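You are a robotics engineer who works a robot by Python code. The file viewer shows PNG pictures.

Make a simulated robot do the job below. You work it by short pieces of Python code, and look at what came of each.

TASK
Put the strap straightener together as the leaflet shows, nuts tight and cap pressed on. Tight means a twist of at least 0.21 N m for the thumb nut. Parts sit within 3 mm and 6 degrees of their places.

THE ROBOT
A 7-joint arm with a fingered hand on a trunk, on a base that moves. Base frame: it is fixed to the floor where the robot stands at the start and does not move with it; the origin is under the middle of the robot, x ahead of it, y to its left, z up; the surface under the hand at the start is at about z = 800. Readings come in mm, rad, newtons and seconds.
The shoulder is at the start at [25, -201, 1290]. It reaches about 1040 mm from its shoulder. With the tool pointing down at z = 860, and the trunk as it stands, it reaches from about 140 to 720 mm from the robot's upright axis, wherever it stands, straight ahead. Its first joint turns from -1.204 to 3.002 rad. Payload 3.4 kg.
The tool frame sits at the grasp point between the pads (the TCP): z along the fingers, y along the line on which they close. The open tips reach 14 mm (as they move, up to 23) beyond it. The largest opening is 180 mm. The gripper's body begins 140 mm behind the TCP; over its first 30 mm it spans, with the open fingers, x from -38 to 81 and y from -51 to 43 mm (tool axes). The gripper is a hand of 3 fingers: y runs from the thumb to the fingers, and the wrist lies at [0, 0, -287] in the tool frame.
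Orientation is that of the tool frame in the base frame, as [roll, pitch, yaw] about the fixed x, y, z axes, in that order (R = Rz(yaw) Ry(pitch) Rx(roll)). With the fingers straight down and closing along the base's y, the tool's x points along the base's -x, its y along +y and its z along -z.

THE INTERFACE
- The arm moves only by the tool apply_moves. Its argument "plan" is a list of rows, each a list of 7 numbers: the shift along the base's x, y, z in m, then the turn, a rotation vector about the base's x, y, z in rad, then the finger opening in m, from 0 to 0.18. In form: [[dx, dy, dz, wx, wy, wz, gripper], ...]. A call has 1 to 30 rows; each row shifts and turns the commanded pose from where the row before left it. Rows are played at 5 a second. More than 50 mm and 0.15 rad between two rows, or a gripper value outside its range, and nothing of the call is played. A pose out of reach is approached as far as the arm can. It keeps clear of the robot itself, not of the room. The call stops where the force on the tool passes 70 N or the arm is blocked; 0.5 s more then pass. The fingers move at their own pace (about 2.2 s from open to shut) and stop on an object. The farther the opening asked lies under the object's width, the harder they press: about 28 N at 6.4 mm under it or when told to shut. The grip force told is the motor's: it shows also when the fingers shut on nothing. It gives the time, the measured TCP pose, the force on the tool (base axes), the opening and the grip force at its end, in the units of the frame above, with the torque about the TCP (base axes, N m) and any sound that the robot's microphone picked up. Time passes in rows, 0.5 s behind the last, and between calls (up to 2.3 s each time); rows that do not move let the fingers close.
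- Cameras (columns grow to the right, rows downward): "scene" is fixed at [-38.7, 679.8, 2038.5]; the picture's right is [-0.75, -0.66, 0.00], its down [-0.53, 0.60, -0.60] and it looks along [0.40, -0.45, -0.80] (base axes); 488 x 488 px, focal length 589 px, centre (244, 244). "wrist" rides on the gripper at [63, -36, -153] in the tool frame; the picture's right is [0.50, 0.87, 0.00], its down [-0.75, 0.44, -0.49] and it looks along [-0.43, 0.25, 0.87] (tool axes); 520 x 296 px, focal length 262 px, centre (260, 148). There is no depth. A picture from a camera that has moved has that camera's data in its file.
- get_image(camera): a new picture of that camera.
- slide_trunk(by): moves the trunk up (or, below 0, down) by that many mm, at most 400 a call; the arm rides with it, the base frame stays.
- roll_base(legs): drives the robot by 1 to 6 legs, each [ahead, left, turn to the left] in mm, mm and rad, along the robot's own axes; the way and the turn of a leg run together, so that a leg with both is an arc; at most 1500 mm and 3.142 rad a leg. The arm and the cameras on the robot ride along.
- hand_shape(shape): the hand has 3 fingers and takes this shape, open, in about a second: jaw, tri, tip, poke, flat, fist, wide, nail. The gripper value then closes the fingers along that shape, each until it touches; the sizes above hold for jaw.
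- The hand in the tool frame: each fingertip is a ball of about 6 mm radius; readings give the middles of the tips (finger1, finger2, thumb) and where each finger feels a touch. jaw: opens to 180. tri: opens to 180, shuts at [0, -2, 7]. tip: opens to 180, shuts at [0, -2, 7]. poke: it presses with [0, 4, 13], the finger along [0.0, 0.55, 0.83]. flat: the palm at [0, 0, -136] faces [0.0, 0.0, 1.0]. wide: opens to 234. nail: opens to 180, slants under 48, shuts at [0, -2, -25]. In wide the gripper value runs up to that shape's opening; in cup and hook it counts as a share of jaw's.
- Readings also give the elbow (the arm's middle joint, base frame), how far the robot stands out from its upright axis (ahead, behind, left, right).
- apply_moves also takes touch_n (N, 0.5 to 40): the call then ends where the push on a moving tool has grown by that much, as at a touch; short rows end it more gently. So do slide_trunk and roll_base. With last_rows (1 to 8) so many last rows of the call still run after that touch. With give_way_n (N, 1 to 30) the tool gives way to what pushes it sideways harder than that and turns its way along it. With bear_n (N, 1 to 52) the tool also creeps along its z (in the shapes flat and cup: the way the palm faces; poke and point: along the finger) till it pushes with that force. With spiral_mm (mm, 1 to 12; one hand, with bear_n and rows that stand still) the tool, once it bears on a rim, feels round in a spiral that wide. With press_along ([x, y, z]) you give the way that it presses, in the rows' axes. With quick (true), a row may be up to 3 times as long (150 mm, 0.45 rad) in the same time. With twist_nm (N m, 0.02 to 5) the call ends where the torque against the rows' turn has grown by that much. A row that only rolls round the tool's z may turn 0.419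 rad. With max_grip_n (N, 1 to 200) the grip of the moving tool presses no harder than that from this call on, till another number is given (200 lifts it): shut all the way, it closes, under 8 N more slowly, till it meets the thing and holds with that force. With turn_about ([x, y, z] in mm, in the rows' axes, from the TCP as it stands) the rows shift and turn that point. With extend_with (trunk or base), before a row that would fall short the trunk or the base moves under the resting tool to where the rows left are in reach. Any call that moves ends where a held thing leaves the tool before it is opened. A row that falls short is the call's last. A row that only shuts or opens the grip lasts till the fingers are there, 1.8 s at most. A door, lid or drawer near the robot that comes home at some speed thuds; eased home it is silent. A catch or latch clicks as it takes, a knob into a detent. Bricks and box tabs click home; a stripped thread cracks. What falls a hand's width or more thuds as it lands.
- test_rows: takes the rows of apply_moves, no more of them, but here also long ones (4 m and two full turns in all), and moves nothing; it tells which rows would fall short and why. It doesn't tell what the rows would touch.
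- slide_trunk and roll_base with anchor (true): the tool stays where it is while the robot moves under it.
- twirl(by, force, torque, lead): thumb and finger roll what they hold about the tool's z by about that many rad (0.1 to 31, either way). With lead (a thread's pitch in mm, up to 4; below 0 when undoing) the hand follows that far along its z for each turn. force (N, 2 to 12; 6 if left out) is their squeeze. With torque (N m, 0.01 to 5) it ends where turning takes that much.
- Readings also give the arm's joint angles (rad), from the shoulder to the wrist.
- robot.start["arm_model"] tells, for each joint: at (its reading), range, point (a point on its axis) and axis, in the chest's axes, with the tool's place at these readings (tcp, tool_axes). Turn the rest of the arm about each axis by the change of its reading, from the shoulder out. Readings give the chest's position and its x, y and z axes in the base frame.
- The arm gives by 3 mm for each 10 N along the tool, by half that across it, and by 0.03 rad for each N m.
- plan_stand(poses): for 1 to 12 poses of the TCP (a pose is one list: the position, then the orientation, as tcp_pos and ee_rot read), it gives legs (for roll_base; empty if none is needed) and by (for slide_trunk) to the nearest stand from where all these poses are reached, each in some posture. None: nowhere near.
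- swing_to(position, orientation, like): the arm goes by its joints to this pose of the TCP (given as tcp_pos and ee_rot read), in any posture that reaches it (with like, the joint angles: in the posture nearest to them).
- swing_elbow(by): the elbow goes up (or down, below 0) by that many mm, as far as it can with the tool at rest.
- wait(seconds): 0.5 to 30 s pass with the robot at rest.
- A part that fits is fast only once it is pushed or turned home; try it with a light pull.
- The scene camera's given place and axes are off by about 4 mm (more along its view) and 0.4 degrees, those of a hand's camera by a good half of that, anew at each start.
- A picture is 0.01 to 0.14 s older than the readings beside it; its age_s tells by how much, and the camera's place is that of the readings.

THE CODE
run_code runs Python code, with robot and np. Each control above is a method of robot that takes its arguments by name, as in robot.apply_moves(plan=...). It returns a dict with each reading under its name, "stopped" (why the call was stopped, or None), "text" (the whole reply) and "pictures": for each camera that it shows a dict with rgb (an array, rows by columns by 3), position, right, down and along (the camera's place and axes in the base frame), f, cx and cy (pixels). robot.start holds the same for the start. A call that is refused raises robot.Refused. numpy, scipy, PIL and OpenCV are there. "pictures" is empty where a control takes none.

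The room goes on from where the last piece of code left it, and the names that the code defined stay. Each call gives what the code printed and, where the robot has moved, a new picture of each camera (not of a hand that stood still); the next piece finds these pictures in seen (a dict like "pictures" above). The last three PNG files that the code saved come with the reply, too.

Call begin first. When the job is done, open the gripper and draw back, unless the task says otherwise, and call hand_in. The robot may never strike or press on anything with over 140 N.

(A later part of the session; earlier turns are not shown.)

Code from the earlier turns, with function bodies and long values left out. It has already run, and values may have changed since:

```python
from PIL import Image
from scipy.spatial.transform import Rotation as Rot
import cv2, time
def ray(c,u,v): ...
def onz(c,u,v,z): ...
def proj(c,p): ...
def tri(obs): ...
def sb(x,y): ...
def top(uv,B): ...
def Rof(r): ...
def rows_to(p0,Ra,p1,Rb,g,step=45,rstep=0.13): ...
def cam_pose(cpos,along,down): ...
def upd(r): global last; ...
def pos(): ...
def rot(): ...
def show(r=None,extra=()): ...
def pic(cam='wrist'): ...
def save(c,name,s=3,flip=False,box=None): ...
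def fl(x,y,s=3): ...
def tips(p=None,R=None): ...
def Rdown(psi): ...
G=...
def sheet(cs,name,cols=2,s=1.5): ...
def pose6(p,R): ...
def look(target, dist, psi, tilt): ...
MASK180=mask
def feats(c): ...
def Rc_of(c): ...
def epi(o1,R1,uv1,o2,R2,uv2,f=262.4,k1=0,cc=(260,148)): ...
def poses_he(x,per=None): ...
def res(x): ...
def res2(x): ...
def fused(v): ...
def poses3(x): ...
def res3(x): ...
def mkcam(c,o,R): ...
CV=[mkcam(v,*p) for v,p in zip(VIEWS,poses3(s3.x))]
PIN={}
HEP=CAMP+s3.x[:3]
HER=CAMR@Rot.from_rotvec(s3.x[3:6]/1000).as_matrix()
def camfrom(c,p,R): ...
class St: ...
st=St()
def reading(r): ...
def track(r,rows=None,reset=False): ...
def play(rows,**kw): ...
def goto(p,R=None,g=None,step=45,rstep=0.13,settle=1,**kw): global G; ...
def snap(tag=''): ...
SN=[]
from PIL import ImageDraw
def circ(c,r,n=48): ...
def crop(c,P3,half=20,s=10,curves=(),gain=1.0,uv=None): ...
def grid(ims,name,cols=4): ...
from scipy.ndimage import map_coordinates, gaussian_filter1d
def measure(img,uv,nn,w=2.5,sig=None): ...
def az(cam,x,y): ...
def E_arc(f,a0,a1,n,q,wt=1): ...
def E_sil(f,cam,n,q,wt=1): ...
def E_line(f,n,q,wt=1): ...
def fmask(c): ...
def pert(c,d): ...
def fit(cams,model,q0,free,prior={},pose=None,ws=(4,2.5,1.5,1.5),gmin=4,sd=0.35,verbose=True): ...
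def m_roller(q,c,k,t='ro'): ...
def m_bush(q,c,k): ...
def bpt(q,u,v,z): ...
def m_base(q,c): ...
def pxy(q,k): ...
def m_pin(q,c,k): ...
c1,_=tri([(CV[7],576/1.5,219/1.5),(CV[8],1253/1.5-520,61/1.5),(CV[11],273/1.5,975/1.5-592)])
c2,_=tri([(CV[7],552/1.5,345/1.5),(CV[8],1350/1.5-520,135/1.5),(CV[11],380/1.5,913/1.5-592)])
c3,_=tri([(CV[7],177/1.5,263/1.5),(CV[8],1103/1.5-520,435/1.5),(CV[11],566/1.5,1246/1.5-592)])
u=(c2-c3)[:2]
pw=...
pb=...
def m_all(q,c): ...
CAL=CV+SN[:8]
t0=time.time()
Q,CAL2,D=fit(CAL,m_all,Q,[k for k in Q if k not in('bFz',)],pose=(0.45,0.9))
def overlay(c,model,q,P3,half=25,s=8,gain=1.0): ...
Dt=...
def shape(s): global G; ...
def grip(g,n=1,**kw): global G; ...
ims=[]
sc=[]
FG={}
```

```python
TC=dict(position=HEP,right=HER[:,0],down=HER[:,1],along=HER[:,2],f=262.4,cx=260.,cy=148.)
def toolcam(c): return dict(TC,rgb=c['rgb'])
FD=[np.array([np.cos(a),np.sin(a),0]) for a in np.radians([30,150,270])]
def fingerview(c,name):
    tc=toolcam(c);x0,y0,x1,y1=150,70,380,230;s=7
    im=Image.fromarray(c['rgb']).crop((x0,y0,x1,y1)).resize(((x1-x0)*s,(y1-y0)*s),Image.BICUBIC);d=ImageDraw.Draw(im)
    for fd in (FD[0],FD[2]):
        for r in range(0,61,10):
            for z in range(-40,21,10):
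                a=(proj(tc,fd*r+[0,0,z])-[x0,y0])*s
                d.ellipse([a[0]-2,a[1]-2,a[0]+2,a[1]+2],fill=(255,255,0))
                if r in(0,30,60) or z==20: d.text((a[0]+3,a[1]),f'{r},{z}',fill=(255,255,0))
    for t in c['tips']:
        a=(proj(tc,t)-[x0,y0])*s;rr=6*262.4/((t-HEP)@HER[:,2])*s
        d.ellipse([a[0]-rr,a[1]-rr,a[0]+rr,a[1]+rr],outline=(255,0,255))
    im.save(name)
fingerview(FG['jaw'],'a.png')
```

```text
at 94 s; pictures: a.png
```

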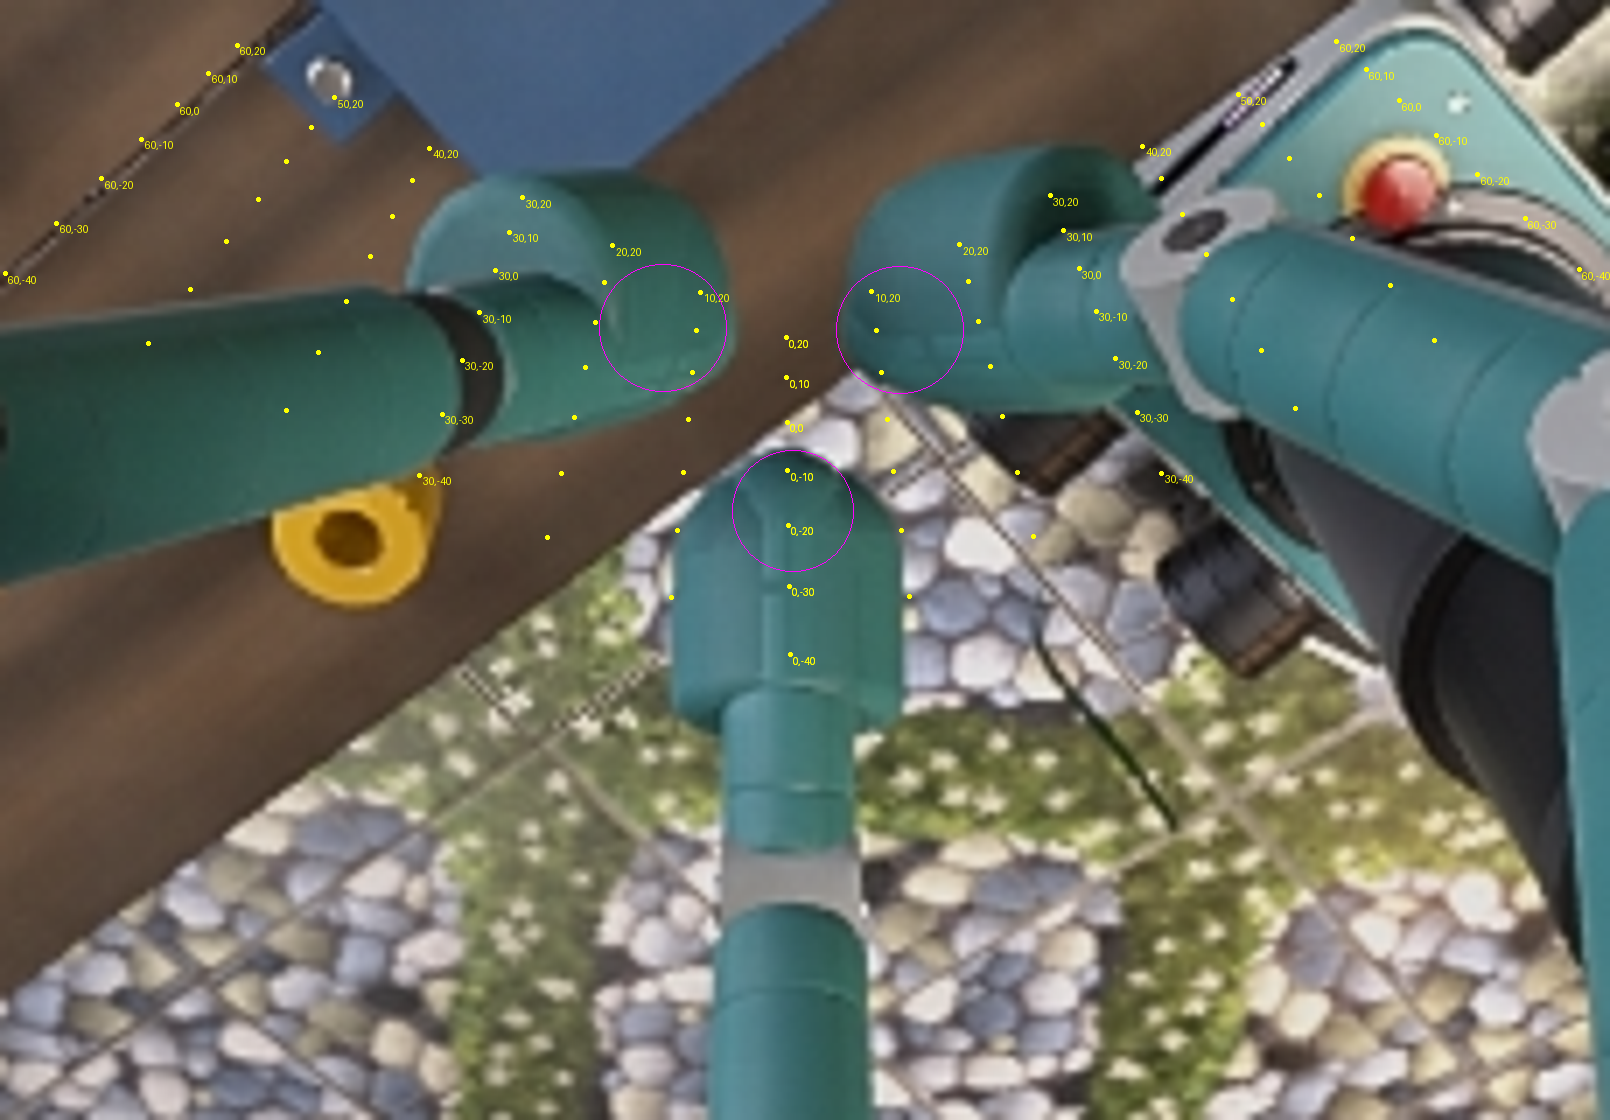

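```python
shape('jaw');grip(14,2)
goto((580,30,930),Rdown(1.0));goto((580,30,826));print(np.array(st.meas[-4:]));show(extra=['joint angles'])
r=play([[0,0,-0.001,0,0,0,G/1000]]*20,touch_n=2);print(r['text']);print(st.p)
r=track(robot.wait(seconds=1));print(r['text'])
goto(st.p+[0,0,30]);print(np.array(st.meas))
```

```text
[[-1.45 -0.24  0.15 -3.07  5.06  1.93]
 [-1.45 -0.24  0.15 -3.07  5.05  1.96]
 [-0.94  1.13 -0.12  2.36  8.46  1.79]
 [-1.67  0.48 -0.65  0.34  7.63  2.98]]
t 101.3 stop None tcp [578.7, 30.8, 825.5] rot [3.135, -0.004, -2.138] F [0.3, 0.3, -0.9] T [0.01, -0.02, -0.01] gap 14.6 gf 0.0 ('joint angles', [1.381, 0.232, -1.731, 1.124, -1.663, 1.302, 1.487])
time: 104.7
tcp_pos: [578.9, 31.5, 814.8]
ee_rot: [3.136, -0.004, -2.14]
force: [0.3, -0.8, 0.5]
ft_torque: [-0.02, -0.03, 0.0]
finger_gap: 14.7
gripper_force: 0.1
shape: jaw
fingertips: [[11.1, 5.6, 6.8], [-12.5, 6.8, 7.1], [-0.2, -12.6, 6.1]]
touch: [-, -, [-0.7, -15.1, 15.2]]
joint angles: [1.365, 0.225, -1.737, 1.105, -1.67, 1.288, 1.48]
elbow: [395.8, -259.0, 1207.8]
joints allow a turn about the tool's z of: [1.571, -4.363]
trunk travel left (down, up): [-402.0, 140.0]
robot x, y, heading: [-0.0, 1.8, 0.001]
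stands out: [687.0, 256.0, 239.0, 338.0]
chest position: [9.1, -3.9, 1295.5]
chest axes: [[0.9998, 0.0, -0.0176], [0.0, 1.0, 0.0026], [0.0176, -0.0026, 0.9998]]
stopped in row 15: the force on the tool changed by as much as was asked; the commanded pose now lies on the row's line, as far along as the tool got
[578.37  30.86 815.05]
time: 105.7
tcp_pos: [578.8, 31.7, 814.8]
ee_rot: [3.136, -0.004, -2.14]
force: [0.2, -0.7, 1.3]
mean force: [-0.02, -0.29, 0.81]
ft_torque: [0.03, 0.01, 0.04]
finger_gap: 14.7
gripper_force: 0.1
shape: jaw
fingertips: [[11.1, 5.6, 6.8], [-12.5, 6.8, 7.1], [-0.2, -12.6, 6.1]]
touch: [-, -, [-0.8, -14.4, 15.3]]
joint angles: [1.365, 0.225, -1.737, 1.105, -1.67, 1.288, 1.48]
elbow: [395.8, -259.0, 1207.8]
trunk travel left (down, up): [-402.0, 140.0]
robot x, y, heading: [-0.0, 1.8, 0.001]
stands out: [687.0, 256.0, 239.0, 338.0]
chest position: [9.2, -3.8, 1295.5]
chest axes: [[0.9998, 0.0, -0.0176], [0.0, 1.0, 0.0025], [0.0176, -0.0025, 0.9998]]
[[ 0.    0.    0.    0.    0.    0.  ]
 [-0.02  0.22  0.01  0.23  0.14  0.15]
 [ 0.48 -0.68 -0.67  0.96  1.3   0.5 ]]
at 107 s; pictures: scene, wrist
```

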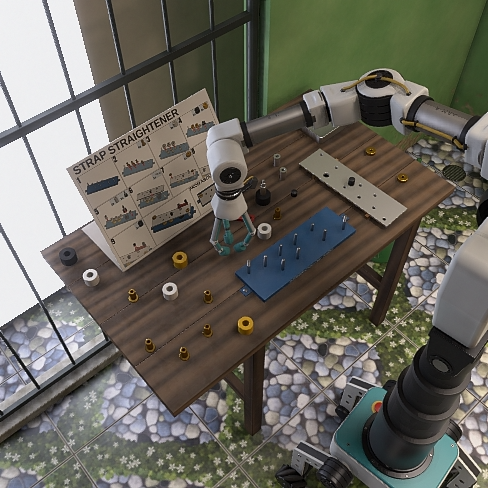

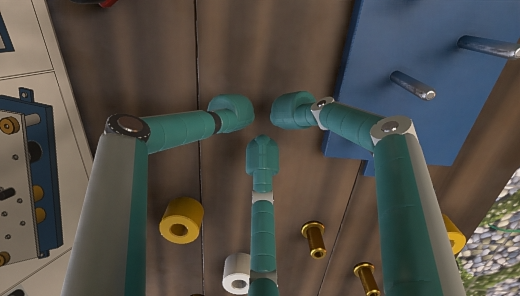

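```python
def track(r,rows=None,reset=False):
    upd(r);p,R=reading(r);st.rp,st.rR=p,R
    off=np.mean(st.meas[-3:],0) if st.meas else np.zeros(6)
    if rows is not None:
        if r['stopped']:
            d=np.sum([w[:3] for w in rows],0)*1000;w=np.sum([w[3:6] for w in rows],0)
            if np.linalg.norm(d)>1e-6 and np.linalg.norm(w)<1e-6 and "on the row's line" in r['text']:
                d/=np.linalg.norm(d);st.p=st.p+d*((p-off[:3]-st.p)@d)
            else: reset=True
        else:
            for w in rows:
                st.p=st.p+np.array(w[:3])*1000;st.R=Rot.from_rotvec(w[3:6]).as_matrix()@st.R
    if reset:
        st.p,st.R=p.copy(),R.copy();st.meas=[]
    st.meas.append(np.r_[p-st.p,Rot.from_matrix(R@st.R.T).as_rotvec()*1000])
    return r
def rebase(n=1):
    m=np.mean(st.meas[-n:],0);st.p=st.p+m[:3];st.R=Rot.from_rotvec(m[3:]/1000).as_matrix()@st.R
    st.meas=[x-m for x in st.meas[-n:]]
def rel(d,**kw): return goto(st.p+np.array(d,float),**kw)
def finger_pts(g):
    r0=g/2;P_=[]
    for r,z,hw in [(1,8,2),(4,13,6),(8,15.3,4),(8,12,9),(14,15,5),(14,10,12),(22,14,5),(22,5,12),(27,10,6),(31,5,4),(27,0,10),(33,-10,7),(42,-22,7),(52,-35,7),(62,-48,8)]:
        for y in(-hw,0,hw): P_.append((r0+r,y,z))
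    return np.array(P_)
def clearance(xy,ztcp,psi,g,obst,zm=2):
    F=finger_pts(g);best=99
    for k in range(3):
        a=psi+np.radians(30+120*k);X=xy[0]+F[:,0]*np.cos(a)-F[:,1]*np.sin(a);Y=xy[1]+F[:,0]*np.sin(a)+F[:,1]*np.cos(a);Z=ztcp-F[:,2]
        for (x,y,R,zt) in obst:
            dh=np.hypot(X-x,Y-y)-R;dv=Z-zt
            d=np.where((dh>0)&(dv>0),np.hypot(dh,dv),np.maximum(dh,dv));best=min(best,d.min())
    return best
def yawscan(xy,ztcp,g,obst):
    return {a:round(float(clearance(xy,ztcp,np.radians(a),g,obst)),1) for a in range(0,120,10)}
Q['tz']=801;Q['bFz']=801;Q['buH']=31;Q['buFH']=2.5;Q['sR']=3.8
def m_base(q,c):
    els=[]
    for (u0,v0,u1,v1,nu,nv,n) in [(-1,1,1,1,0,1,60),(-1,-1,1,-1,0,-1,60),(1,.35,1,1,1,0,10),(1,-1,1,-.35,1,0,10),(-1,.35,-1,1,-1,0,10),(-1,-1,-1,-.35,-1,0,10)]:
        mid=bpt(q,(u0+u1)/2*q['bL'],(v0+v1)/2*q['bW'],q['bz']);no=bpt(q,nu,nv,0)-bpt(q,0,0,0)
        d=(c['position']-mid)@no
        els.append(E_line(lambda q,u0=u0,v0=v0,u1=u1,v1=v1:(bpt(q,u0*q['bL'],v0*q['bW'],q['bz']),bpt(q,u1*q['bL'],v1*q['bW'],q['bz'])),n,q,0.6 if d<0 else 0.2))
    return els
ob=[(556.3,-76.8,18,826),(630,-163,22,828),(630,-163,8,880),(576,-234,9,815),(612,-86,16,810)]
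print(yawscan((568.5,-146.5),830,30,ob))
def pinobs(ex=()): return [(*pxy(Q,k),4,{'D':842,'S1':868,'S2':868}.get(k,856)) for k in PIN if k not in ex]
for k in ['K','W1','W2','W3','Y1','Y2']: print(k,yawscan(pxy(Q,k),843,22,pinobs([k])))
goto(st.p+[0,0,80]);PSI=np.radians(18)
goto((568.5,-146.5,925),Rdown(PSI),g=30);rebase();goto((568.5,-146.5,862),Rdown(PSI));show(extra=['joint angles','fingertips']);print(st.meas[-1])
c=snap();q,_,_=fit([c],lambda q,c:m_bush(q,c,'bF'),Q,['bFx','bFy'])
overlay(c,lambda q,c:m_bush(q,c,'bF'),q,np.array([568.5,-146.5,820]),60,8).save('a.png')
```

```text
{0: 12.0, 10: 18.2, 20: 18.2, 30: 12.0, 40: 6.7, 50: 2.3, 60: -2.1, 70: -4.1, 80: -4.2, 90: -2.1, 100: 2.3, 110: 6.7}
K {0: 10.3, 10: 16.3, 20: 20.6, 30: 18.2, 40: 13.1, 50: 7.6, 60: 2.9, 70: 1.0, 80: -1.9, 90: -2.0, 100: 1.1, 110: 5.6}
W1 {0: 3.5, 10: 6.4, 20: 3.2, 30: -1.8, 40: -1.0, 50: -2.6, 60: -1.7, 70: -1.2, 80: 4.2, 90: 9.3, 100: 3.9, 110: 4.2}
W2 {0: -1.0, 10: 4.3, 20: 9.4, 30: 6.9, 40: 2.1, 50: -2.6, 60: -1.7, 70: -1.1, 80: 4.2, 90: 2.1, 100: -2.4, 110: -1.5}
W3 {0: -0.9, 10: 4.4, 20: 9.4, 30: 9.3, 40: 3.9, 50: 4.2, 60: 3.5, 70: 6.4, 80: 6.8, 90: 2.1, 100: -2.4, 110: -1.5}
Y1 {0: -1.7, 10: -1.2, 20: 4.2, 30: 2.1, 40: -2.4, 50: -1.5, 60: -1.0, 70: 4.3, 80: 9.4, 90: 7.0, 100: 2.2, 110: -2.6}
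Y2 {0: -1.7, 10: -1.1, 20: 4.2, 30: 2.1, 40: -2.4, 50: -1.5, 60: -0.9, 70: 4.4, 80: 9.4, 90: 6.9, 100: 2.1, 110: -2.6}
t 110.4 stop None tcp [568.2, -148.3, 863.1] rot [-3.136, 0.003, -2.828] F [-0.2, 1.0, -0.4] T [-0.01, 0.02, 0.0] gap 28.5 gf 0.1 ('joint angles', [1.421, 0.654, -1.689, 1.419, -1.679, 1.339, 2.046]) ('fingertips', [[19.1, 11.1, 7.9], [-19.4, 11.6, 8.1], [0.4, -22.4, 6.8]])
[-0.61 -0.82  1.5  -4.78 -3.38 -1.92]
bFx=568.39±0.07 bFy=-146.12±0.07 | n 52 med 0.18
at 110 s; pictures: scene, wrist, a.png
```

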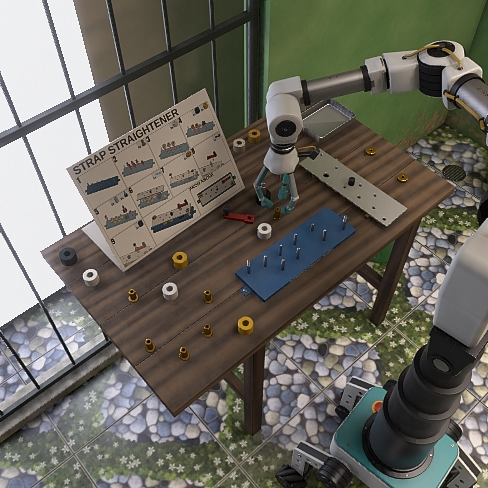

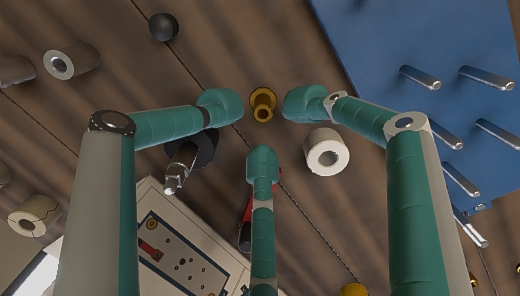

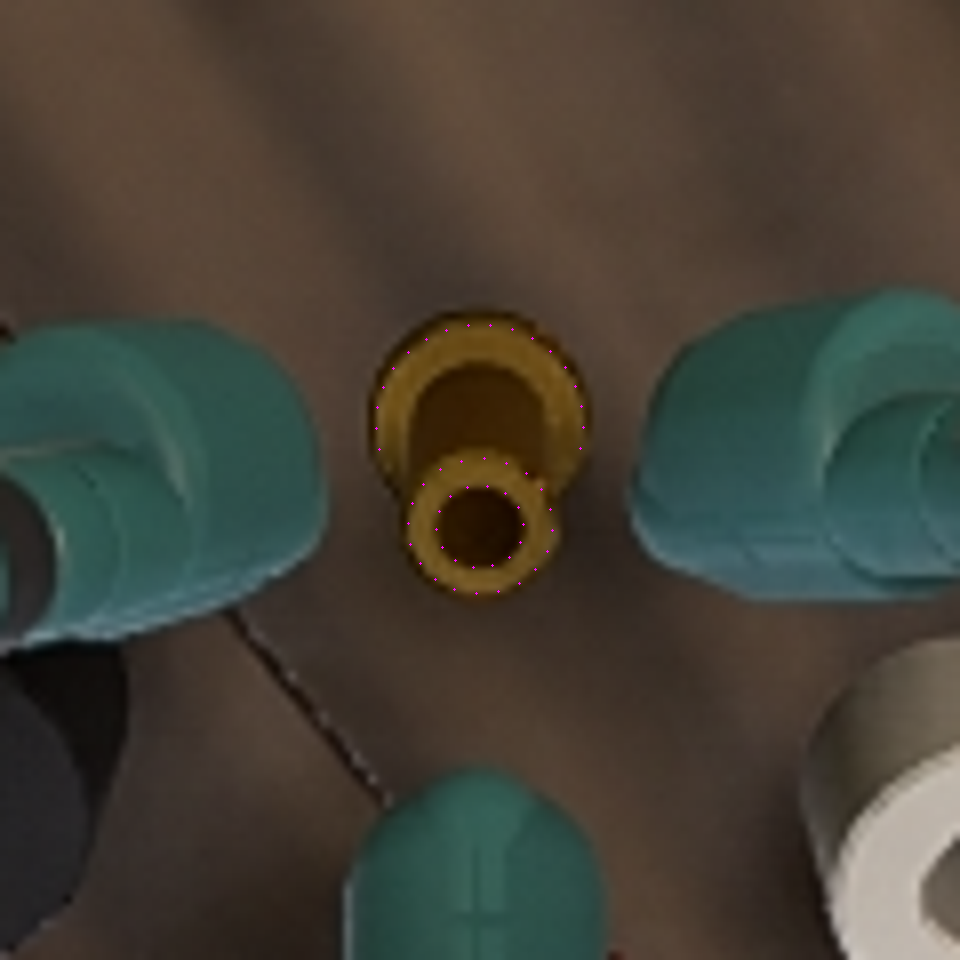

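```python
def level_err(psi=None):
    # rotation vector that brings the read tool axis to vertical (and to yaw psi)
    if psi is not None: return Rot.from_matrix(Rdown(psi)@st.rR.T).as_rotvec()
    return np.cross(st.rR[:,2],[0,0,-1.])
def nudge(d,w=(0,0,0),settle=1,**kw):
    return play([list(np.array(d,float)/1000)+list(w)+[G/1000]]+[[0,0,0,0,0,0,G/1000]]*settle,**kw)
def centre_on(model,k,z,q=None,n=3,tol=0.3):
    q=q or Q
    for i in range(n):
        c=snap();q,_,_=fit([c],model,q,[k+'x',k+'y'],verbose=False,ws=(4,2.5,1.5))
        d=np.array([q[k+'x'],q[k+'y'],z])-c['tp'];w=level_err()
        print('  centre',k,np.round([q[k+'x'],q[k+'y']],1),'d',d,'w',w*1000)
        if np.hypot(d[0],d[1])<tol and abs(d[2])<1 and np.linalg.norm(w)<0.003: break
        if i<n-1: nudge(d,w)
    return q,c
d=np.array([q['bFx'],q['bFy'],830])-c['tp']
goto(st.p+d,Rot.from_rotvec(level_err()).as_matrix()@st.R,step=12,touch_n=3)
mb=lambda q,c:m_bush(q,c,'bF')
q,c=centre_on(mb,'bF',830,n=4)
overlay(c,mb,q,np.array([568.5,-146.5,820]),60,8).save('a.png')
```

```text
centre bF [ 568.1 -145.9] d [-0.81 -0.46  1.02] w [-3.62 -4.98 -0.  ]
  centre bF [ 568.8 -146.2] d [ 0.31  0.47 -1.15] w [1.39 1.66 0.  ]
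  centre bF [ 568.9 -146.6] d [ 0.27 -0.47  0.99] w [1.44 1.92 0.  ]
  centre bF [ 569.  -146.5] d [ 0.11 -0.37  0.54] w [1.47 1.89 0.  ]
at 114 s; pictures: scene, wrist, a.png
```

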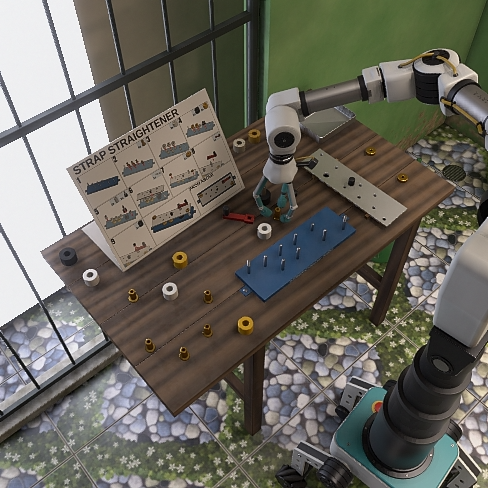

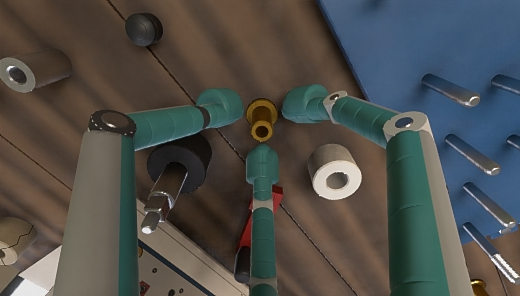

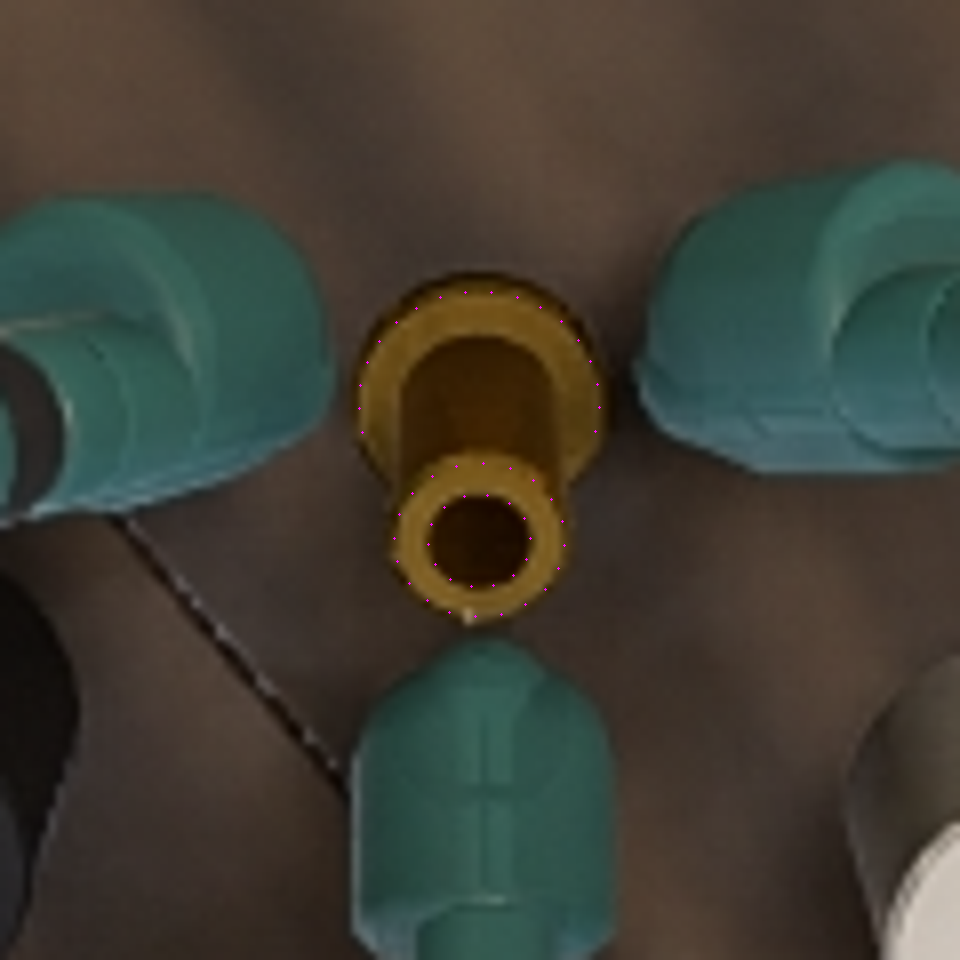

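```python
cb=c;qb=q
r=grip(0,3,max_grip_n=10);print(r['text'])
c1=snap()
r=rel((0,0,40),step=10);print(r['text'])
c2=snap()
def m_held(q,c,circles):
    # part in the tool frame; world-like frame: x,y as tool x,-y ; z=-tool z. axis through (hx,hy) at height hz with slopes sx,sy
    els=[]
    for (dz,r,a0,a1,n,wt) in circles:
        a=az(c,q['hx'],q['hy']);t=a+np.linspace(a0,a1,n,endpoint=False)+(a1-a0)/n/2
        def fn(q,t=t,dz=dz,r=r):
            X=r*np.cos(t);Y=r*np.sin(t)
            return np.c_[q['hx']+X+dz*q['a_sx'],q['hy']+Y+dz*q['a_sy'],q['hz']+dz-X*q['a_sx']-Y*q['a_sy']]
        els.append((fn,np.c_[-np.sin(t),np.cos(t),0*t],wt))
    return els
FLIP=np.diag([1.,-1,-1])
def handcam(c): return mkcam(c,FLIP@HEP,FLIP@HER)
BUSH=[(0,6.95,0,2*np.pi,28,1),(0,4.15,0,2*np.pi,20,1),(-28.5,11.2,-1.6,1.6,18,0.7)]
def held(c,circles,hz,free=('hx','hy','a_sx','a_sy'),verbose=True,q0=None):
    q0=q0 or dict(hx=0,hy=0,hz=hz,a_sx=0,a_sy=0)
    mh=lambda q,c:m_held(q,c,circles)
    q,_,_=fit([handcam(c)],mh,q0,list(free),prior={'hz':1.0,'a_sx':0.05,'a_sy':0.05},verbose=verbose,ws=(3,2,1.5))
    return q,overlay(handcam(c),mh,q,np.array([0,0,hz-10.]),40,8)
ims=[]
for cc in (cb,c1,c2):
    qh,im=held(cc,BUSH,832-cb['tp'][2]);ims.append(im)
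grid(ims,'a.png',3)
```

```text
time: 115.5
tcp_pos: [568.7, -146.9, 829.5]
ee_rot: [-3.141, 0.001, -2.83]
force: [-0.9, 0.7, -0.3]
mean force: [-0.16, 0.12, -0.1]
ft_torque: [0.01, 0.02, 0.01]
finger_gap: 10.4
gripper_force: 9.6
shape: jaw
fingertips: [[8.5, 5.9, 7.1], [-8.1, 6.4, 6.6], [-0.2, -12.4, 7.2]]
touch: [[5.6, 2.9, 7.2], [-4.6, 2.4, 7.7], [0.9, -7.8, 7.0]]
joint angles: [1.372, 0.634, -1.698, 1.377, -1.703, 1.292, 2.033]
elbow: [345.9, -403.2, 1222.2]
joints allow a turn about the tool's z of: [1.047, -4.887]
trunk travel left (down, up): [-402.0, 140.0]
robot x, y, heading: [-0.0, 1.8, 0.001]
stands out: [669.0, 256.0, 239.0, 485.0]
chest position: [7.6, -6.6, 1295.0]
chest axes: [[0.9998, 0.0001, -0.0176], [0.0, 1.0, 0.0039], [0.0176, -0.0039, 0.9998]]
time: 116.9
tcp_pos: [568.7, -145.9, 870.8]
ee_rot: [-3.141, 0.001, -2.832]
force: [0.5, 0.2, -0.5]
ft_torque: [0.02, 0.0, 0.01]
finger_gap: 10.4
gripper_force: 10.1
shape: jaw
fingertips: [[9.4, 4.7, 7.3], [-7.8, 4.7, 7.0], [-0.2, -12.4, 7.2]]
touch: [[6.3, 2.7, 7.0], [-5.0, 3.5, 6.6], [0.5, -8.1, 7.3]]
joint angles: [1.424, 0.656, -1.674, 1.426, -1.677, 1.354, 2.047]
elbow: [342.2, -411.1, 1238.6]
joints allow a turn about the tool's z of: [0.873, -4.887]
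trunk travel left (down, up): [-396.0, 146.0]
robot x, y, heading: [-0.0, 1.8, 0.001]
stands out: [668.0, 256.0, 239.0, 492.0]
chest position: [7.6, -6.6, 1295.0]
chest axes: [[0.9998, 0.0001, -0.0176], [0.0, 1.0, 0.004], [0.0176, -0.004, 0.9998]]
hx=0.05±0.06 hy=0.42±0.06 a_sx=0.0050±0.01 a_sy=0.0093±0.01 | n 66 med 0.23
hx=0.35±0.06 hy=0.89±0.07 a_sx=-0.0153±0.01 a_sy=0.0139±0.02 | n 42 med 0.17
hx=0.34±0.06 hy=1.13±0.07 a_sx=-0.0629±0.01 a_sy=0.0226±0.02 | n 41 med 0.24
at 117 s; pictures: scene, wrist, a.png
```

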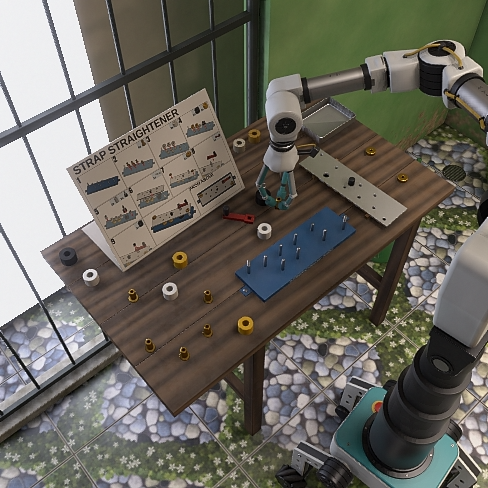

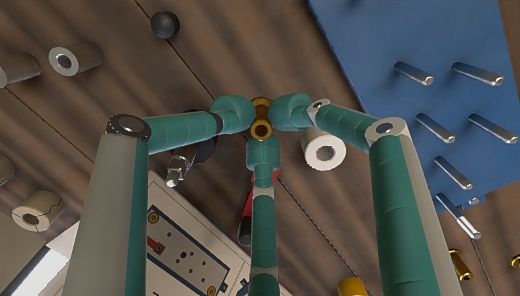

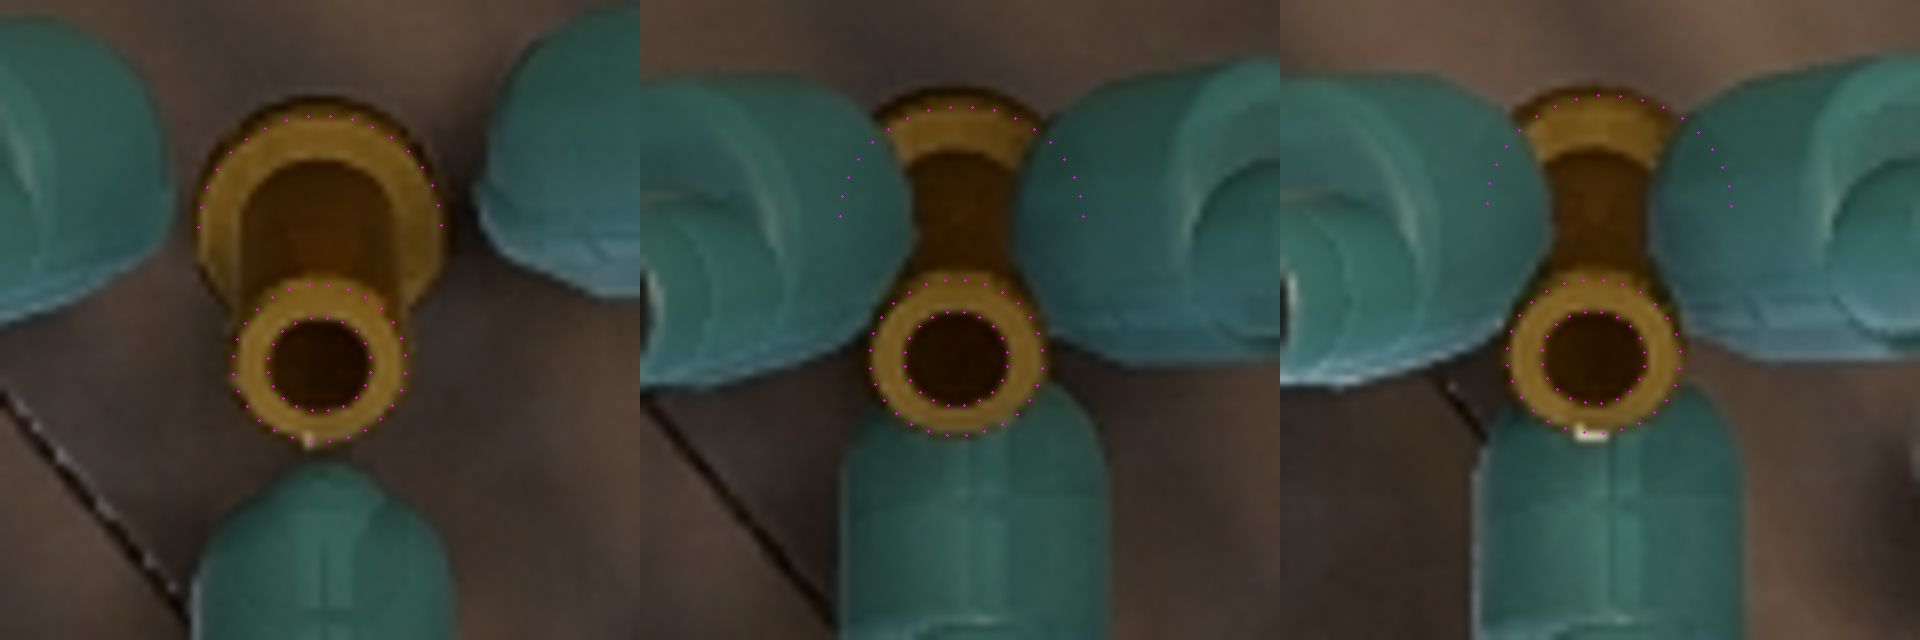

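```python
def fmask(c):
    if c['rgb'].shape[0]!=296: return np.full(c['rgb'].shape[:2],255,'uint8')
    g=c.get('gap',180)
    if g>170: return MASK180
    h=cv2.cvtColor(c['rgb'],cv2.COLOR_RGB2HSV);m=((h[...,0]>72)&(h[...,0]<96)&(h[...,1]>70)).astype('uint8')
    m=cv2.morphologyEx(m,cv2.MORPH_OPEN,np.ones((2,2),'uint8'))
    m=cv2.dilate(m,np.ones((5,5),'uint8'));s=int(max(0,g-10)*0.75)
    cv2.fillPoly(m,[np.array([(60-s,296),(102-s,110),(153,110),(153,296)]),np.array([(362,296),(362,112),(412+s,112),(468+s,296)]),np.array([(248,296),(248,180),(278,180),(278,296)])],1)
    return 255*(1-m)
OCC={}   # pin -> what sits on it
def m_scene(q,c,skip=()):
    els=m_base(q,c)
    for k in PIN:
        if k in skip: continue
        o=OCC.get(k)
        if o is None: els+=m_pin(q,c,k)
        elif k[0]!='S' and k!='D':
            els+=[E_arc(lambda q,k=k:(*pxy(q,k),q['pz'],q['pT']),0,2*np.pi,10,q,0.7),E_sil(lambda q,k=k:(*pxy(q,k),847,853,q['pR']),c,3,q,0.7)]
    return els
def locate(c,skip=(),model=None,sig=(0.6,1.0)):
    model=model or (lambda q,c:m_scene(q,c,skip))
    _,cc,D=fit([c],model,Q,[],pose=sig,verbose=False,ws=(3,2,1.5))
    c2=cc[0];c2['tp']=c['tp']+D[0,:3];c2['tR']=Rot.from_rotvec(D[0,3:]/1000).as_matrix()@c['tR'];c2['D']=D[0]
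    return c2
def align(target,ptool,z=None,n=4,tol=0.25,skip=(),psi=None,model=None):
    # bring the tool-frame point ptool over the world point target (xy)
    for i in range(n):
        c=locate(snap(),skip,model);pw=c['tp']+c['tR']@ptool
        d=np.r_[np.array(target[:2])-pw[:2],0 if z is None else z-c['tp'][2]]
        w=np.cross(c['tR'][:,2],[0,0,-1.]) if psi is None else Rot.from_matrix(Rdown(psi)@c['tR'].T).as_rotvec()
        print('  align d',d,'w',w*1000,'D',c['D'])
        if np.hypot(d[0],d[1])<tol and abs(d[2])<1.2 and np.linalg.norm(w)<0.005: break
        if np.linalg.norm(w)<0.004: w=0*w
        if i<n-1: nudge(d-np.cross(w,c['tR']@ptool),w)
    return c,d
rebase();goto(np.r_[st.p[:2],920]);
PSI=np.radians(20)
goto((*pxy(Q,'K'),920),Rdown(PSI));goto((*pxy(Q,'K'),892),step=15)
c=snap();qh,im=held(c,BUSH[:2],2.4,free=('hx','hy'))
ptool=FLIP@np.array([qh['hx'],qh['hy'],-29])
c,d=align(pxy(Q,'K'),ptool,892,skip=('K',))
def full(c,model,name,s=3,q=None,extra=()):
    q=q or Q
    im=Image.fromarray(c['rgb']).resize((c['rgb'].shape[1]*s,c['rgb'].shape[0]*s),Image.BICUBIC);d=ImageDraw.Draw(im)
    for P_ in [e[0](q) for e in (model(q,c) if model else []) if e[2]>0]+list(extra):
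        for a in proj(c,P_)*s: d.ellipse([a[0]-1,a[1]-1,a[0]+1,a[1]+1],fill=(255,0,255))
    im.save(name)
full(c,m_scene,'a.png');im.save('b.png')
```

```text
hx=-0.16±0.12 hy=-0.60±0.09 | n 25 med 0.58
  align d [ 0.06 -0.11  0.09] w [-1.75 -6.82 -0.  ] D [0.69 0.09 0.23 0.48 0.34 1.39]
  align d [-0.35 -0.57  0.1 ] w [-2.18  6.21  0.  ] D [ 0.79 -0.57  0.02 -0.21  0.4   1.09]
  align d [ 0.13  0.74 -0.22] w [ 1.64 -0.13  0.  ] D [ 0.03  0.13 -0.19  0.49  1.01  0.73]
  align d [-0.27 -0.33  0.31] w [ 2.69 -1.45  0.  ] D [ 0.71 -0.15 -0.1   0.08  0.29  1.58]
at 122 s; pictures: scene, wrist, a.png, b.png
```

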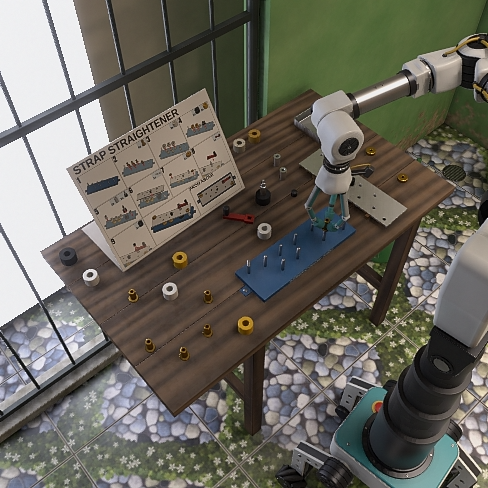

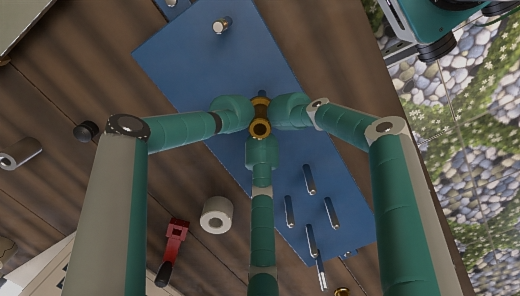

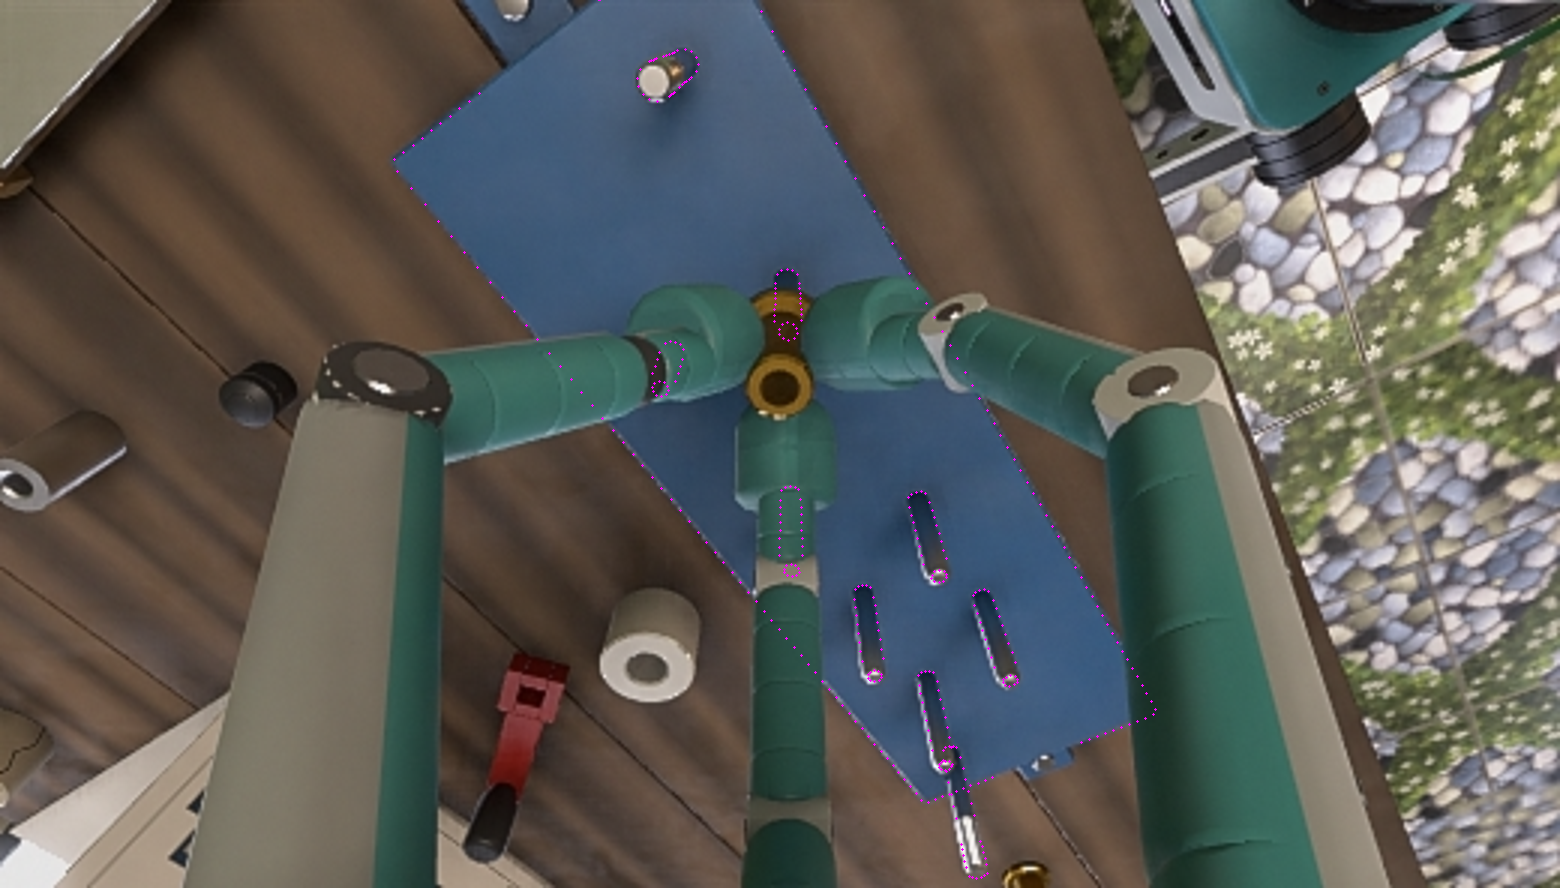

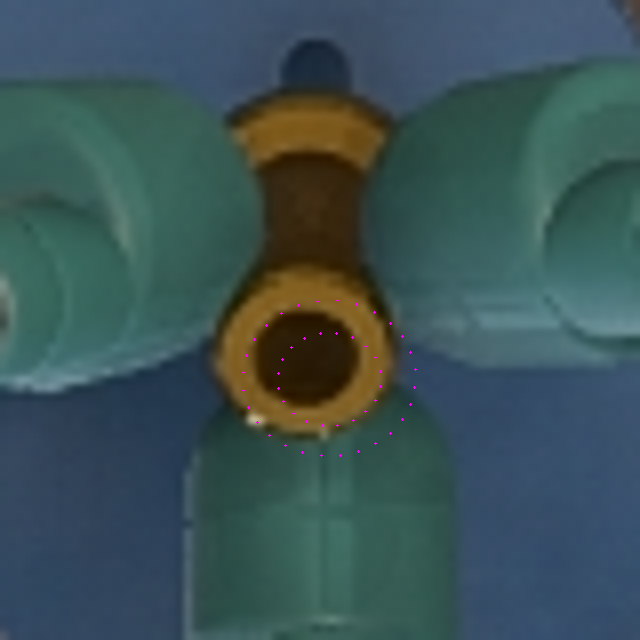

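```python
from scipy.ndimage import gaussian_filter
def coarse(c,model,q,kx,ky,rng=4,step=0.4,cap=25):
    img=c['rgb'].astype(float);gx=gaussian_filter(img,(0.8,0.8,0),order=(0,1,0));gy=gaussian_filter(img,(0.8,0.8,0),order=(1,0,0))
    els=model(q,c);Pn=np.vstack([e[0](q) for e in els]);T=np.vstack([e[1] for e in els]);W=np.concatenate([np.ones(len(e[1]))*e[2] for e in els])
    uv=proj(c,Pn);t=proj(c,Pn+0.1*T)-uv;t/=np.linalg.norm(t,axis=1,keepdims=True);nn=np.c_[t[:,1],-t[:,0]]
    g=np.arange(-rng,rng+1e-6,step);DX,DY=np.meshgrid(g,g);dd=np.c_[DX.ravel(),DY.ravel(),0*DX.ravel()]
    U=proj(c,Pn[None]+dd[:,None])-0.5;co=[U[...,1],U[...,0]]
    v=np.sqrt(sum((map_coordinates(gx[...,k],co,order=1)*nn[:,0]+map_coordinates(gy[...,k],co,order=1)*nn[:,1])**2 for k in range(3)))
    sc=(np.sqrt(np.minimum(v,cap))*W).sum(1);b=dd[sc.argmax()]
    q=dict(q);q[kx]+=b[0];q[ky]+=b[1];return q
def held(c,circles,hz,free=('hx','hy'),verbose=True,half=40,s=8,nomask=True):
    q0=dict(hx=0,hy=0,hz=hz,a_sx=0,a_sy=0);hc=handcam(c)
    q0=coarse(hc,lambda q,c:m_held(q,c,circles[:2]),q0,'hx','hy')
    mh=lambda q,c:m_held(q,c,circles)
    q,_,_=fit([hc],mh,q0,list(free),prior={'hz':1.0,'a_sx':0.05,'a_sy':0.05},verbose=verbose,ws=(1.5,1.5))
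    return q,overlay(hc,mh,q,np.array([0,0,hz-10.]),half,s)
ims=[]
for cc in (c2,SN[-5],SN[-1]):
    qh,im=held(cc,BUSH[:2],2.4);ims.append(im)
grid(ims,'a.png',3);show(extra=['fingertips','touch'])
```

```text
hx=0.26±0.07 hy=1.10±0.07 | n 35 med 0.23
hx=0.58±0.07 hy=2.13±0.06 | n 38 med 0.23
hx=0.64±0.07 hy=2.31±0.07 | n 35 med 0.19
t 122.1 stop None tcp [420.9, -155.8, 892.0] rot [-3.139, -0.002, -2.793] F [-0.6, 0.0, 0.2] T [0.0, 0.01, 0.02] gap 11.2 gf 10.1 ('fingertips', [[9.3, 4.3, 6.3], [-7.6, 4.1, 6.4], [0.1, -12.9, 7.0]]) ('touch', [[5.7, 2.2, 7.2], [-5.5, 1.4, 7.0], [-0.3, -9.6, 7.3]])
at 122 s; pictures: a.png
```

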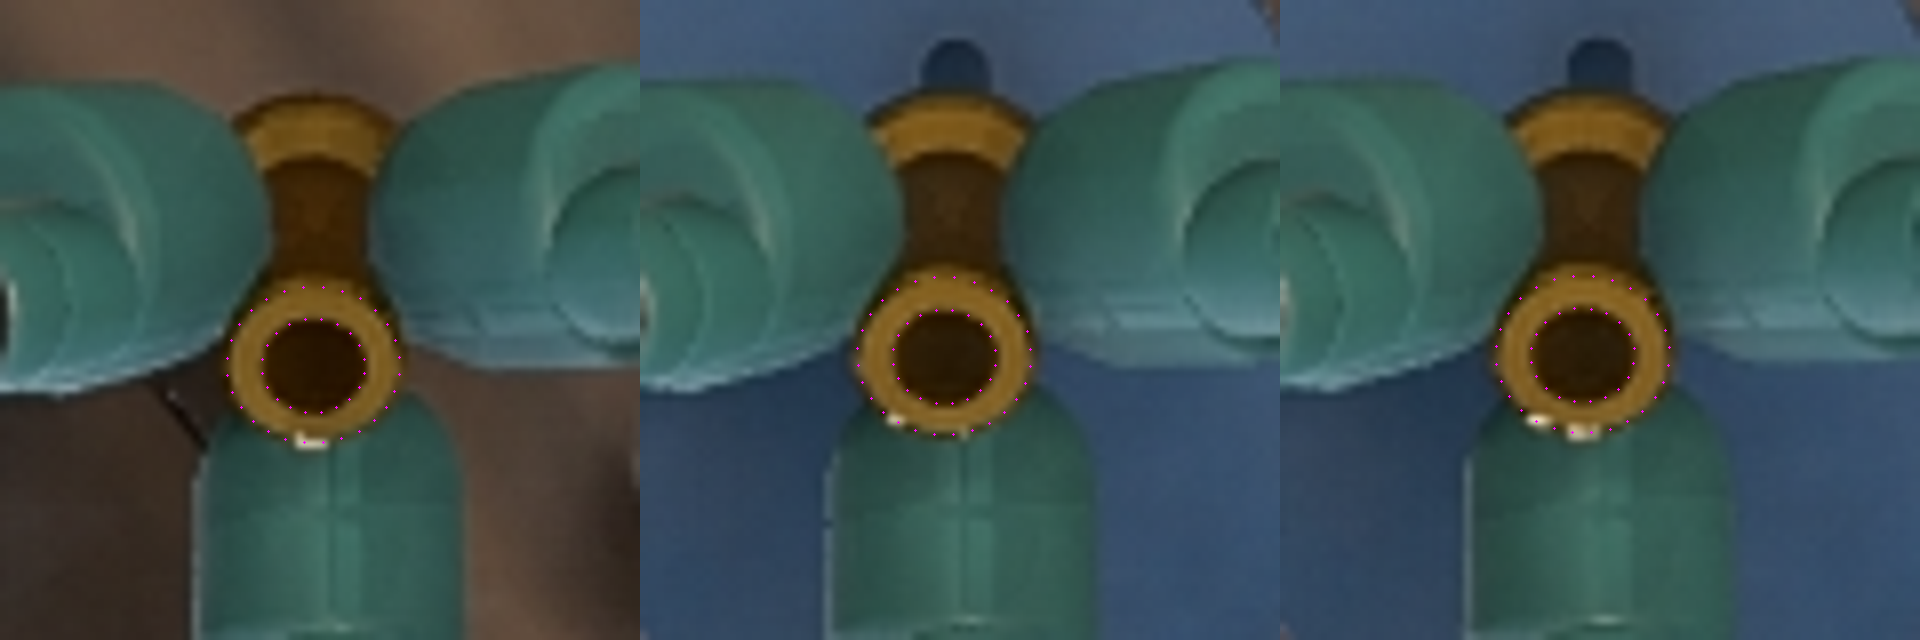

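```python
def align(target,circles,hz,hb,z=None,n=4,tol=0.3,skip=(),psi=None,model=None):
    # bring the held part's axis (top at hz, bottom at hb, above the TCP) over target
    for i in range(n):
        c0=snap();qh,im=held(c0,circles,hz,verbose=False);ptool=FLIP@np.array([qh['hx'],qh['hy'],hb])
        c=locate(c0,skip,model);pw=c['tp']+c['tR']@ptool
        d=np.r_[np.array(target[:2])-pw[:2],0 if z is None else z-c['tp'][2]]
        w=np.cross(c['tR'][:,2],[0,0,-1.]) if psi is None else Rot.from_matrix(Rdown(psi)@c['tR'].T).as_rotvec()
        print('  align held',np.round([qh['hx'],qh['hy']],2),'d',d,'w',w*1000,'D',c['D'])
        if np.hypot(d[0],d[1])<tol and abs(d[2])<1.2 and np.linalg.norm(w)<0.009: break
        w=0*w if np.linalg.norm(w)<0.006 else 0.6*w
        if i<n-1: nudge(d-np.cross(w,c['tR']@ptool),w)
    return c,d,im
def down(dist,step=1.0,touch=3,**kw):
    n=int(np.ceil(dist/step));r=None
    for i in range(0,n,30):
        r=play([[0,0,-dist/n/1000,0,0,0,G/1000]]*min(30,n-i),touch_n=touch,**kw)
        if r['stopped']: break
    print('  down -> z',round(st.rp[2],1),'F',r['force'],'T',r['ft_torque'],'stop',(r['stopped'] or '')[:70],r.get('sound',''));return r
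c,d,im=align(pxy(Q,'K'),BUSH[:2],2.4,-29,890,skip=('K',))
r=down(14,1,2.5)
c=snap();qh,im2=held(c,BUSH[:2],2.4);grid([im,im2],'a.png',2);print(r['text'])
```

```text
align held [0.63 2.32] d [-0.53  2.66 -1.7 ] w [ 2.72 -1.44  0.  ] D [ 0.71 -0.13 -0.1   0.06  0.27  1.56]
  align held [0.61 2.15] d [ 0.45 -0.2  -0.46] w [ 3.08 -1.87  0.  ] D [ 0.49  0.05 -0.27  0.23  0.66  1.4 ]
  align held [0.67 2.05] d [ 0.13 -0.13 -0.09] w [ 3.35 -1.85  0.  ] D [ 0.49  0.21 -0.34 -0.06  0.65  1.18]
  down -> z 875.9 F [0.3, 0.2, 0.2] T [0.03, -0.03, 0.02] stop  
hx=0.83±0.07 hy=1.98±0.06 | n 36 med 0.19
time: 126.9
tcp_pos: [420.0, -153.6, 875.8]
ee_rot: [-3.139, -0.002, -2.793]
force: [0.3, 0.2, 0.2]
ft_torque: [0.03, -0.03, 0.02]
finger_gap: 11.1
gripper_force: 10.2
shape: jaw
fingertips: [[9.3, 4.3, 6.3], [-7.6, 4.1, 6.4], [0.1, -12.9, 7.0]]
touch: [[7.4, 1.9, 7.4], [-5.9, 0.8, 7.8], [-0.3, -9.0, 7.3]]
joint angles: [1.388, 0.866, -1.677, 1.939, -1.791, 1.386, 2.325]
elbow: [291.1, -470.3, 1240.3]
joints allow a turn about the tool's z of: [0.698, -5.236]
trunk travel left (down, up): [-402.0, 140.0]
robot x, y, heading: [-0.0, 1.8, 0.001]
stands out: [531.0, 256.0, 239.0, 551.0]
chest position: [8.6, -5.8, 1295.3]
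chest axes: [[0.9999, 0.0001, -0.0169], [0.0, 1.0, 0.0043], [0.0169, -0.0043, 0.9998]]
at 127 s; pictures: scene, wrist, a.png
```

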